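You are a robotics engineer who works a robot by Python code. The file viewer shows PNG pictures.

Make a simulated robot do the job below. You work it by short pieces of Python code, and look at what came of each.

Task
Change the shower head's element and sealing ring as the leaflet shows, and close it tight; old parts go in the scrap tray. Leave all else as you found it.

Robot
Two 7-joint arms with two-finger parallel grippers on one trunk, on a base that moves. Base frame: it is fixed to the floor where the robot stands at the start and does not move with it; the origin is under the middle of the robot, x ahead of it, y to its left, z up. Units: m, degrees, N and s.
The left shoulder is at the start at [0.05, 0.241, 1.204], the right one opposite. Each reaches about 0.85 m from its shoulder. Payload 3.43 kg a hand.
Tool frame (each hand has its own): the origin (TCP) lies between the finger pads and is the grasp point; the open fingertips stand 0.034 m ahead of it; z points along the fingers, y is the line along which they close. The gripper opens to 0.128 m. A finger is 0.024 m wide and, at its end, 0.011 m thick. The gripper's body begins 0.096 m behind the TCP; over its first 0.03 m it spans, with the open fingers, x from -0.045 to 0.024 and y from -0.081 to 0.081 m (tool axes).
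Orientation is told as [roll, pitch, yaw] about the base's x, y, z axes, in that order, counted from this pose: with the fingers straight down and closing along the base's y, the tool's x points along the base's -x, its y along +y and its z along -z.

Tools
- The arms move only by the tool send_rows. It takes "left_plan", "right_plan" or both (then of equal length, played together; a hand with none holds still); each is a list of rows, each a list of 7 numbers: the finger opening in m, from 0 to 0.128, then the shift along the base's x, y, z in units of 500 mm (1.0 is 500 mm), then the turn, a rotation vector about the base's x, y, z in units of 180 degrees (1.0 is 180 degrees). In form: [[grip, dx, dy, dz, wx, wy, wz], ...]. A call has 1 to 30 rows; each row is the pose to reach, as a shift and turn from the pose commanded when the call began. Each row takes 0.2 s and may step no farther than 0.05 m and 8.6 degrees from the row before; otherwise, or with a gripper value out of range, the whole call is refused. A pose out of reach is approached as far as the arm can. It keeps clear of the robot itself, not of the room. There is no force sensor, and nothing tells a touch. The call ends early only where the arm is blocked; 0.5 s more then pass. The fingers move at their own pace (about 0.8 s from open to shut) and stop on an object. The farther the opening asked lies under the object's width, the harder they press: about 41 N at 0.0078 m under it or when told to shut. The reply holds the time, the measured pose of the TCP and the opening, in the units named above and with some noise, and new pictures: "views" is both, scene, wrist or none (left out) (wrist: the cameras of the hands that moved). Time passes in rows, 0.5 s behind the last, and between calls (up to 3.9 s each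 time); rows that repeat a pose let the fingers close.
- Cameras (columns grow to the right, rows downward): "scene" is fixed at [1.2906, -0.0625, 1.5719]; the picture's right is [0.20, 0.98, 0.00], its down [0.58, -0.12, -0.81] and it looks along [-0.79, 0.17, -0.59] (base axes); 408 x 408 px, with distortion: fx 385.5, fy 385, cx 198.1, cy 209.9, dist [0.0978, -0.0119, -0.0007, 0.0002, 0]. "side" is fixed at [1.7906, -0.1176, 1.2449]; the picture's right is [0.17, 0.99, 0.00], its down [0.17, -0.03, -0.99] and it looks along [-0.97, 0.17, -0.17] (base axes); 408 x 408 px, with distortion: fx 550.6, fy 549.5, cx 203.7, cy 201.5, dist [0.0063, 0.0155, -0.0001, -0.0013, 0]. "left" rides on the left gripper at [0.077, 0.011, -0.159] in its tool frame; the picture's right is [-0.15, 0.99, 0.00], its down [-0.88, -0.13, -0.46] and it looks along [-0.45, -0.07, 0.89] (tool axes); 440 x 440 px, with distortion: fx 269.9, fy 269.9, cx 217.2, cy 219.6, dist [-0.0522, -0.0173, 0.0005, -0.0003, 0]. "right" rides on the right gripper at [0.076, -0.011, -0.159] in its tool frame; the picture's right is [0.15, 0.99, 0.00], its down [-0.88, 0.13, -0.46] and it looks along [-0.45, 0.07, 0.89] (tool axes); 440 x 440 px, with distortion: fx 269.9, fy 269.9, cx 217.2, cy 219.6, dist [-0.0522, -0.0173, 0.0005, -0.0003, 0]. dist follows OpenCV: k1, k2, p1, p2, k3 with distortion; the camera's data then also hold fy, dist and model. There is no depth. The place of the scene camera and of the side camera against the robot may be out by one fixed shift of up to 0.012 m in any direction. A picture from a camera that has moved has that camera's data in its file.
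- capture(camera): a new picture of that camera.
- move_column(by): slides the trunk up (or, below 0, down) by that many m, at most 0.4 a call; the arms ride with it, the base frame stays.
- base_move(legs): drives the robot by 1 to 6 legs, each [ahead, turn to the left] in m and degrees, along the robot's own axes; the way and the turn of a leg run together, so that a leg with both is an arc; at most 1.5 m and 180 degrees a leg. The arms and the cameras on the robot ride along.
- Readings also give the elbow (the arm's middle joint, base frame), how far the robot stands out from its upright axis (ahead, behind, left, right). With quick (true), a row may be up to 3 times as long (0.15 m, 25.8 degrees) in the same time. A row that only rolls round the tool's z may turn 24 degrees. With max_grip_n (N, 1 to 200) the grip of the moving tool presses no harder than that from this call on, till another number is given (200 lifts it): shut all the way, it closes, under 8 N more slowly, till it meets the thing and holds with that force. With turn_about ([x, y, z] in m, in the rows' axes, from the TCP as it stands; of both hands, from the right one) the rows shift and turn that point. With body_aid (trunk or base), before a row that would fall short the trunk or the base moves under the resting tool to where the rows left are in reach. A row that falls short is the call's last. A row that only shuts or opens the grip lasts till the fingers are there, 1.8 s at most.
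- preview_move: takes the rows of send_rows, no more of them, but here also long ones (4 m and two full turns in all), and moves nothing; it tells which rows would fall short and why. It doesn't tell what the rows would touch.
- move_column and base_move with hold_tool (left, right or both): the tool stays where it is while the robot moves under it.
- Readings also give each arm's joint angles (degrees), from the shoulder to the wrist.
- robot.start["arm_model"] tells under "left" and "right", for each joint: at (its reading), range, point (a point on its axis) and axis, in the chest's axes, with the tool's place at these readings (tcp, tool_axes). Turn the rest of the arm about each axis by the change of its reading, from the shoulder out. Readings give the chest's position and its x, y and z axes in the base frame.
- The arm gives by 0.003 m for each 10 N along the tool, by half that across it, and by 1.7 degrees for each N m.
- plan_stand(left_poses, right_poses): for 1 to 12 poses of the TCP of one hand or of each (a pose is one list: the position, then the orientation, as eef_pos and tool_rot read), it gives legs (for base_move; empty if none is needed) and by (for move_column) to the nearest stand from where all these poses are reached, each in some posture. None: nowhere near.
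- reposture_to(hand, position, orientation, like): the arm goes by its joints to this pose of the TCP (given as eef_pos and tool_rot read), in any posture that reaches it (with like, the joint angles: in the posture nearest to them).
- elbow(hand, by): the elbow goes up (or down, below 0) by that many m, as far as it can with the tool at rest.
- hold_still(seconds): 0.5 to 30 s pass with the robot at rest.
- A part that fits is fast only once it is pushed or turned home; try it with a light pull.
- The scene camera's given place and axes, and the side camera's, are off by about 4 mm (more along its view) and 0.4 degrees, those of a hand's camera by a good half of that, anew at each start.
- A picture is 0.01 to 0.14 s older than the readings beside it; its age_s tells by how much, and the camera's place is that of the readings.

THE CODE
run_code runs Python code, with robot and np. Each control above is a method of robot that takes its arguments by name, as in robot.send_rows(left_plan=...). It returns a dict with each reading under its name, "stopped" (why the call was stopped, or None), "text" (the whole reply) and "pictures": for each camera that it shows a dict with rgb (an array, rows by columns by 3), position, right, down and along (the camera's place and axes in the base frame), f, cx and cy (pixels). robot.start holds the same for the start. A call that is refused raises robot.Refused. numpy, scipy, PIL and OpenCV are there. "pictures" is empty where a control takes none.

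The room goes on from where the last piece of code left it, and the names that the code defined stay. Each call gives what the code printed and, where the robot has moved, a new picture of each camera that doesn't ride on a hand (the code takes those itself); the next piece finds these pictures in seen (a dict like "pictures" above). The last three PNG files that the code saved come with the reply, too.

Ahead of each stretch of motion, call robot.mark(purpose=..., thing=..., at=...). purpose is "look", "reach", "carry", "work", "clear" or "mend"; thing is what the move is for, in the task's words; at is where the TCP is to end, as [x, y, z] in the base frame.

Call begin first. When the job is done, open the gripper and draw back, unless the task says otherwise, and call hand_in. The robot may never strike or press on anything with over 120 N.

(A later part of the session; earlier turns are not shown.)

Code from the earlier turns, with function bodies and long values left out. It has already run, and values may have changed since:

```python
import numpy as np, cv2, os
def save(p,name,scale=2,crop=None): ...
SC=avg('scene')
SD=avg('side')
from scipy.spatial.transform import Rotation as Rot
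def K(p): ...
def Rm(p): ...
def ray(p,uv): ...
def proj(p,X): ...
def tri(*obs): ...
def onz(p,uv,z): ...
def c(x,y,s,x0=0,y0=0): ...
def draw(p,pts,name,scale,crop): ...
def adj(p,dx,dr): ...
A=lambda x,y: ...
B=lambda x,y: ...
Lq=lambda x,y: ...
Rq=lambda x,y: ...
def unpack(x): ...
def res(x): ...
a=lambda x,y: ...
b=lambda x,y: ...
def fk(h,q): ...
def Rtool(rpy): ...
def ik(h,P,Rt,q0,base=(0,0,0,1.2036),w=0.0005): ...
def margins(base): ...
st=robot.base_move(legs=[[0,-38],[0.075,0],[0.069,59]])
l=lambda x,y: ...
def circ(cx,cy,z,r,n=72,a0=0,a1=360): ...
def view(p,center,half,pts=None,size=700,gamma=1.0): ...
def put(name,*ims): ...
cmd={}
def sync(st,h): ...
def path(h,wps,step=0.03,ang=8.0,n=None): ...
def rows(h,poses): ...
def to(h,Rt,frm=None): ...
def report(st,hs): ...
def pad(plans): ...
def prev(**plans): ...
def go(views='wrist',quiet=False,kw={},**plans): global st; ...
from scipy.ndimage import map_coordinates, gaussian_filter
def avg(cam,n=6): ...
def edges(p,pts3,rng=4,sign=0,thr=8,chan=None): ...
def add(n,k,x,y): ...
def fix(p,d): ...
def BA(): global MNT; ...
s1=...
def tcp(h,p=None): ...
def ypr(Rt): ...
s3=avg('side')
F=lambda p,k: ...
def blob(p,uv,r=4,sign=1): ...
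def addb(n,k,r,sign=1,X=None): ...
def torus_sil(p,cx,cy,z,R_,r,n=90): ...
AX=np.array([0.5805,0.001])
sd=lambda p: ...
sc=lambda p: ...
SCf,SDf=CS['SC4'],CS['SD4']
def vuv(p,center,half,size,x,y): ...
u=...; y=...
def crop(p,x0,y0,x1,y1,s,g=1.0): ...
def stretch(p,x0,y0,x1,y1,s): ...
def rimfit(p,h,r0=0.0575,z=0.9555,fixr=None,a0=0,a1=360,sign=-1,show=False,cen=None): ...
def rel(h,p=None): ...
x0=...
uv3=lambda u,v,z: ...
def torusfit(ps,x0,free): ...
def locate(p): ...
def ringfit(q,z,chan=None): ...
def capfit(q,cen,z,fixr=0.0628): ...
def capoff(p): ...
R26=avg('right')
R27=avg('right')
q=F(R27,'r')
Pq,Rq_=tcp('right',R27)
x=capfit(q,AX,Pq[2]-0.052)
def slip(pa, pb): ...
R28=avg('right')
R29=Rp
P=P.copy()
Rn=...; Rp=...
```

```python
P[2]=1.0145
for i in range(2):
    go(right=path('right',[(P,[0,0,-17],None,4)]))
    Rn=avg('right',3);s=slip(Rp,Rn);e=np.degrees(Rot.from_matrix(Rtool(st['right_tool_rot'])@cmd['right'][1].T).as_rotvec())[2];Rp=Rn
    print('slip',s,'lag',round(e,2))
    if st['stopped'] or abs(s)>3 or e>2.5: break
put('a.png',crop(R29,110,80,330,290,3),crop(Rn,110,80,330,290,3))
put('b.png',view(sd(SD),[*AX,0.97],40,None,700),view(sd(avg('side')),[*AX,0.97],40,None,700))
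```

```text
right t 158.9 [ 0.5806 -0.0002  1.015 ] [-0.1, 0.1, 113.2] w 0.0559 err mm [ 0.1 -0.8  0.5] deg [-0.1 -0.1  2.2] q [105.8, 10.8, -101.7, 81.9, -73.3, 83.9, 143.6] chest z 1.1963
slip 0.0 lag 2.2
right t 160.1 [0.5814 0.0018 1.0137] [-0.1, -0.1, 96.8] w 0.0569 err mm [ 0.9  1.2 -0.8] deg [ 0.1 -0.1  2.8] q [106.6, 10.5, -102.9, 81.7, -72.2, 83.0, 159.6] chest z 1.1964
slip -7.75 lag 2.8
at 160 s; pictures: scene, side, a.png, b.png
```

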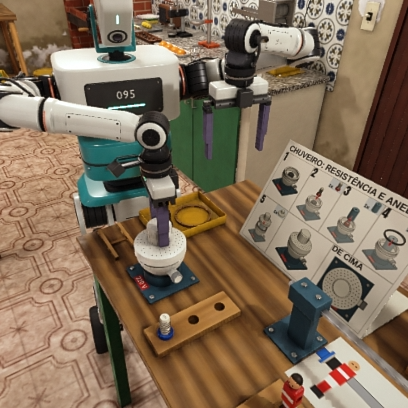

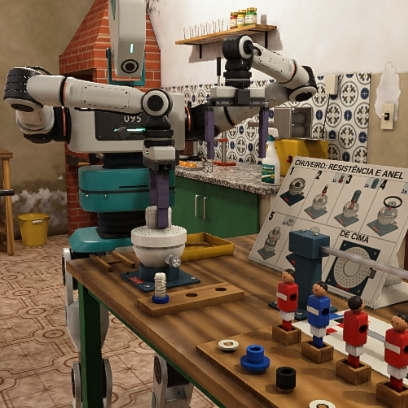

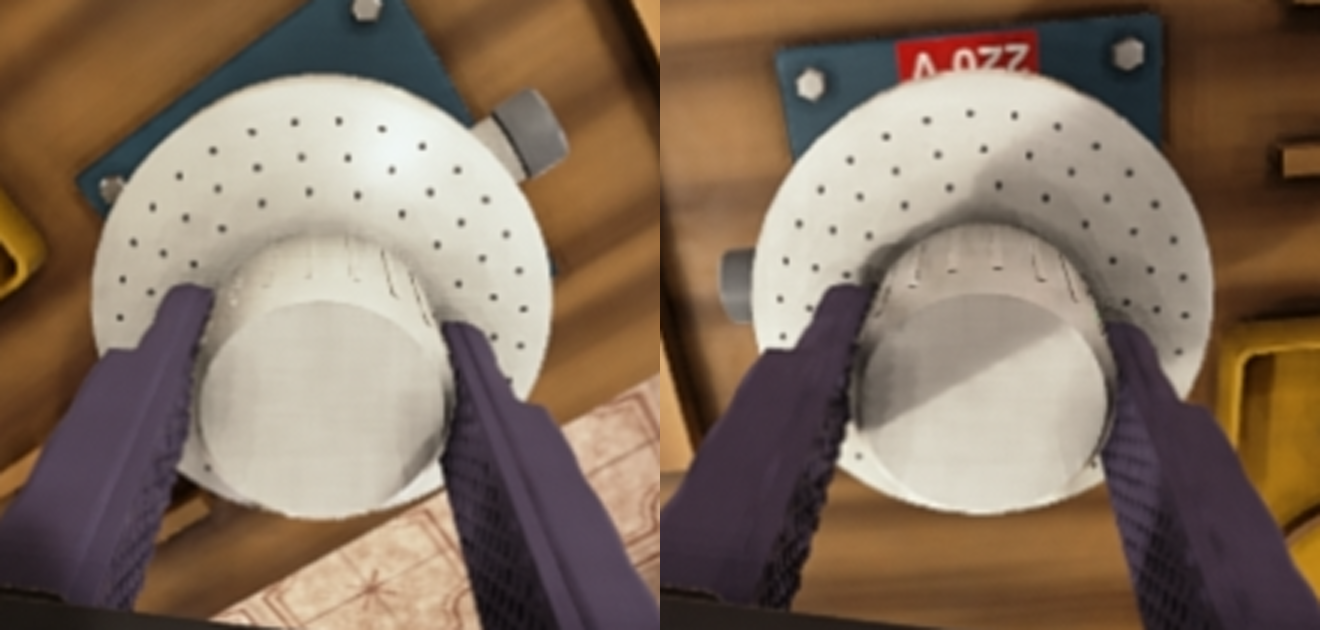

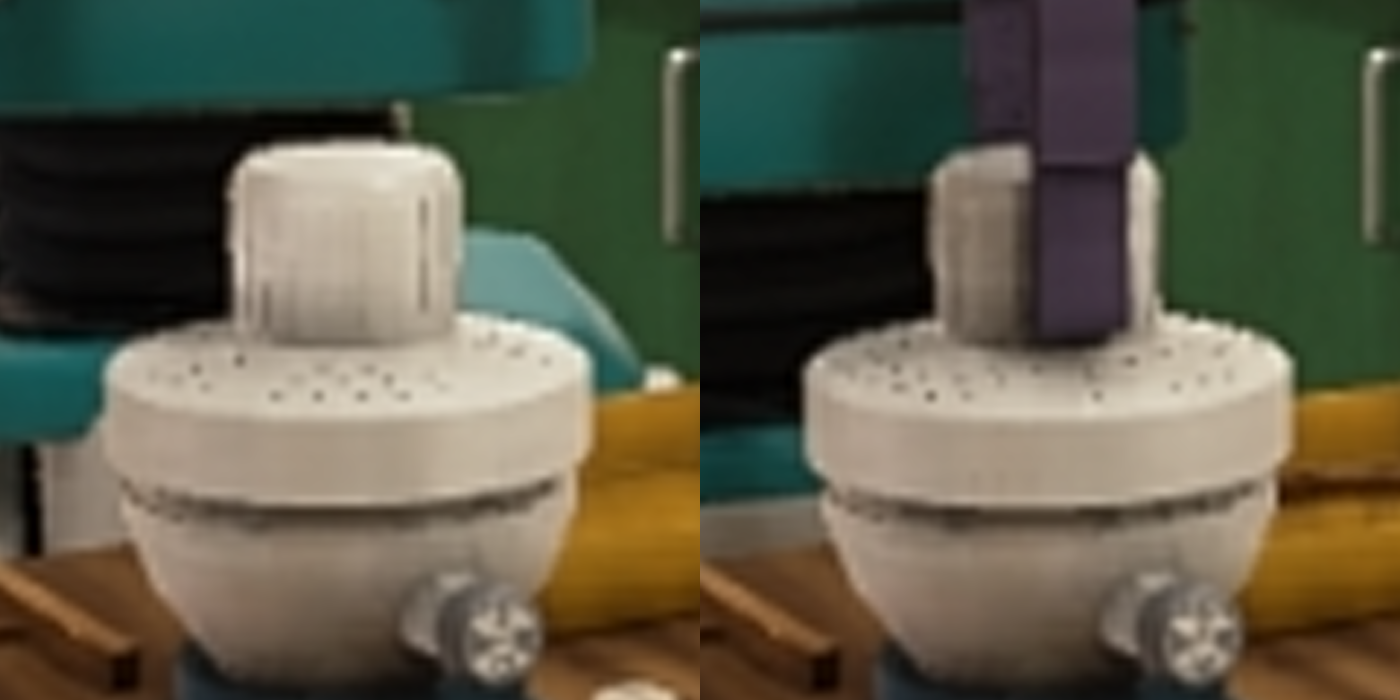

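```python
robot.mark(purpose='clear',thing="shower head's cap",at=[0.48,-0.15,1.12])
go(views='none',right=path('right',[([0.5808,0.0008,1.0145],[0,0,2.3],0.0,1),(None,None,0.085,1),([0.5808,0.0008,1.075],None,0.10,2)]))
R30=avg('right')
go(right=path('right',[([0.555,-0.04,1.10],[0,0,8],0.115,1),([0.48,-0.15,1.12],[0,0,32],0.128,4)]))
SDe=sd(avg('side',12));SCe=sc(avg('scene',12));Le=avg('left')
def edge_row(p,x0,x1,y0,y1,sign):
    g=p['rgb'][:,x0:x1].astype(float).mean((1,2));s=np.arange(y0,y1,.02);v=map_coordinates(g,[s],order=3);return s[np.argmax(sign*np.gradient(v))]
u=proj(SDf,[*AX,0.97])[0];x0=int(u[0])-4;y=u[1]
for nm,p in(('start',SD),('90deg',s1),('310deg',s3),('end',SDe)): print(nm,round(edge_row(p,x0,x0+8,y+13,y+20,-1),2),round(edge_row(p,x0,x0+8,y+4,y+10,-1),2))
put('a.png',view(sd(SD),[*AX,0.95],45,None,700),view(SDe,[*AX,0.95],45,None,700))
put('b.png',crop(SC,60,130,408,408,2),crop(SCe,60,130,408,408,2))
save(Le,'c.png')
```

```text
right t 161.9 [0.5823 0.0021 1.0748] [0.2, 0.0, 96.3] w 0.0999 err mm [ 1.5  1.3 -0.2] deg [-0.   0.2  0. ] q [111.5, 10.0, -99.4, 78.2, -68.1, 89.3, 158.3] chest z 1.1963
Traceback (most recent call last):
  File "code72", line 5, in <module>
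    go(right=path('right',[([0.555,-0.04,1.10],[0,0,8],0.115,1),([0.48,-0.15,1.12],[0,0,32],0.128,4)]))
    ~~^^^^^^^^^^^^^^^^^^^^^^^^^^^^^^^^^^^^^^^^^^^^^^^^^^^^^^^^^^^^^^^^^^^^^^^^^^^^^^^^^^^^^^^^^^^^^^^^^
  File "code12", line 51, in go
    st=robot.send_rows(views=views,**kw,**{h+'_plan':rows(h,p) for h,p in plans.items()})
Refused: row 1 steps farther than a row can; nothing moved
at 162 s; pictures: scene, side
```

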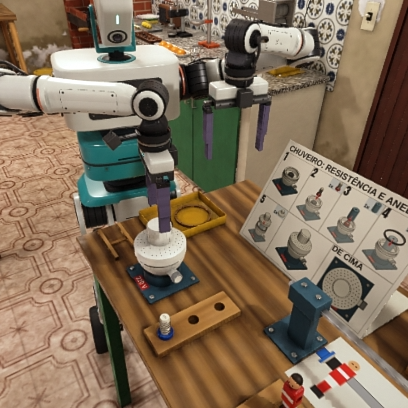

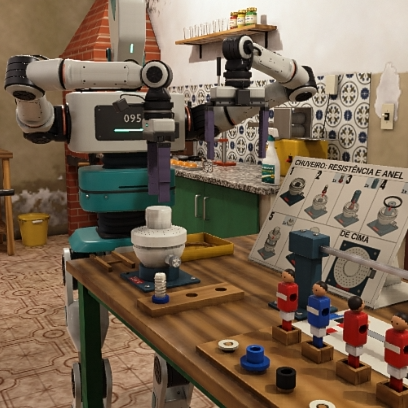

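```python
go(right=path('right',[([0.555,-0.04,1.10],[0,0,10],0.115,2),([0.48,-0.15,1.12],[0,0,30],0.128,4)]))
SDe=sd(avg('side',12));SCe=sc(avg('scene',12));Le=avg('left')
def edge_row(p,x0,x1,y0,y1,sign):
    g=p['rgb'][:,x0:x1].astype(float).mean((1,2));s=np.arange(y0,y1,.02);v=map_coordinates(g,[s],order=3);return s[np.argmax(sign*np.gradient(v))]
u=proj(SDf,[*AX,0.97])[0];x0=int(u[0])-4;y=u[1]
for nm,p in(('start',SD),('90deg',s1),('310deg',s3),('end',SDe)): print(nm,round(edge_row(p,x0,x0+8,y+13,y+20,-1),2),round(edge_row(p,x0,x0+8,y+4,y+10,-1),2))
put('a.png',view(sd(SD),[*AX,0.95],45,None,700),view(SDe,[*AX,0.95],45,None,700))
put('b.png',crop(SC,60,130,408,408,2),crop(SCe,60,130,408,408,2))
save(Le,'c.png')
```

```text
right t 163.7 [ 0.4803 -0.1485  1.12  ] [-0.3, 0.2, 136.3] w 0.1276 err mm [0.3 1.5 0. ] deg [ 0.1 -0.4  0. ] q [117.3, 40.6, -89.4, 116.3, -63.4, 96.8, 129.4] chest z 1.1963
start 246.53 236.55
90deg 246.25 236.29
310deg 244.97 235.43
end 246.63 236.71
at 164 s; pictures: scene, side, a.png, b.png, c.png
```

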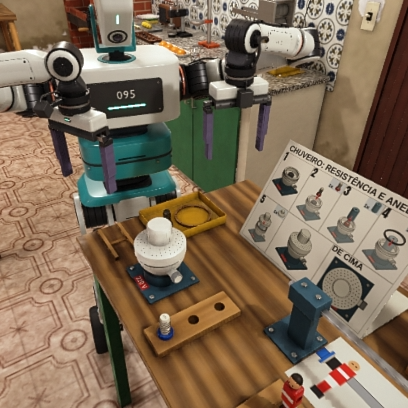

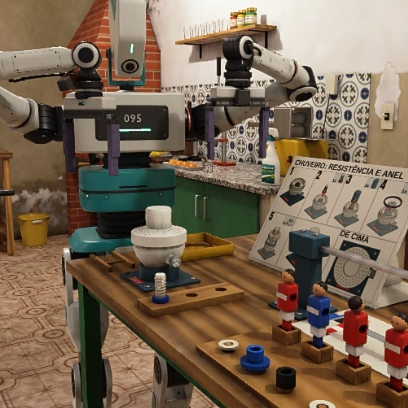

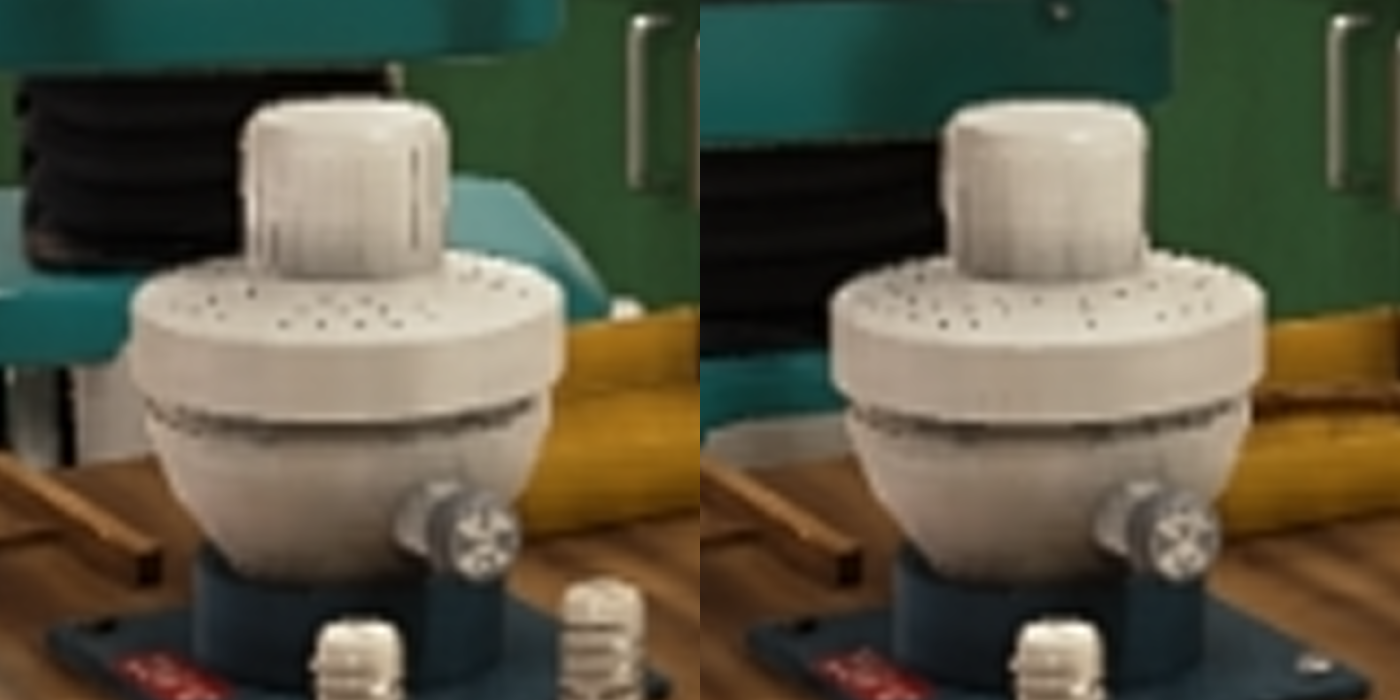

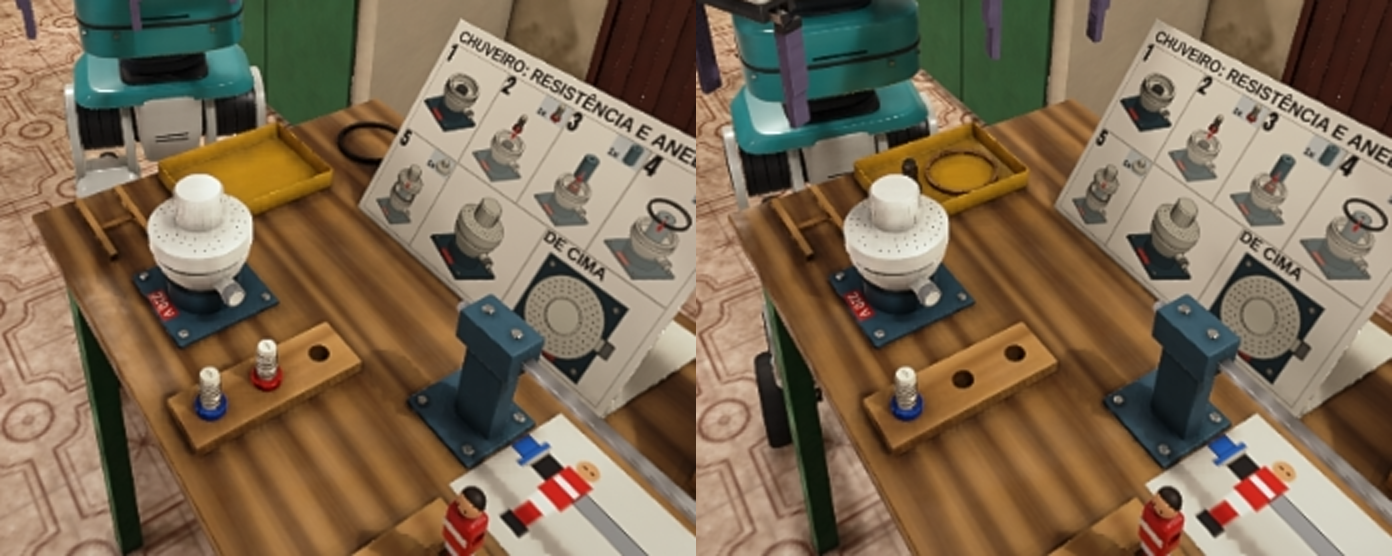

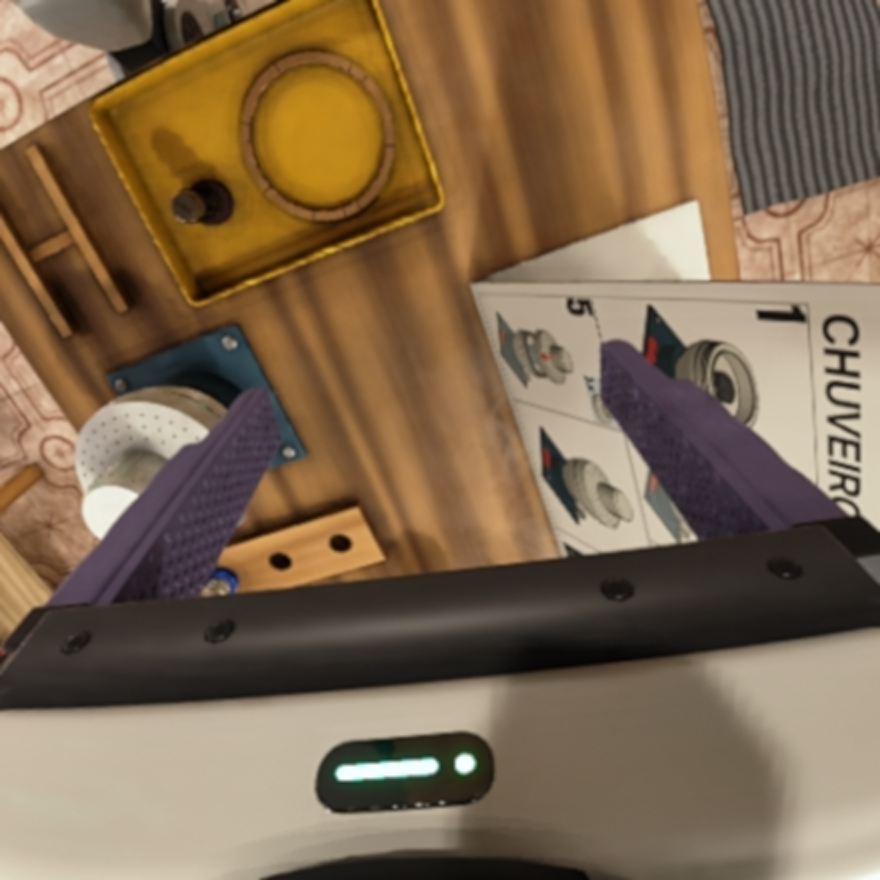

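Request:
hand_in()

```text
Handed in.
```

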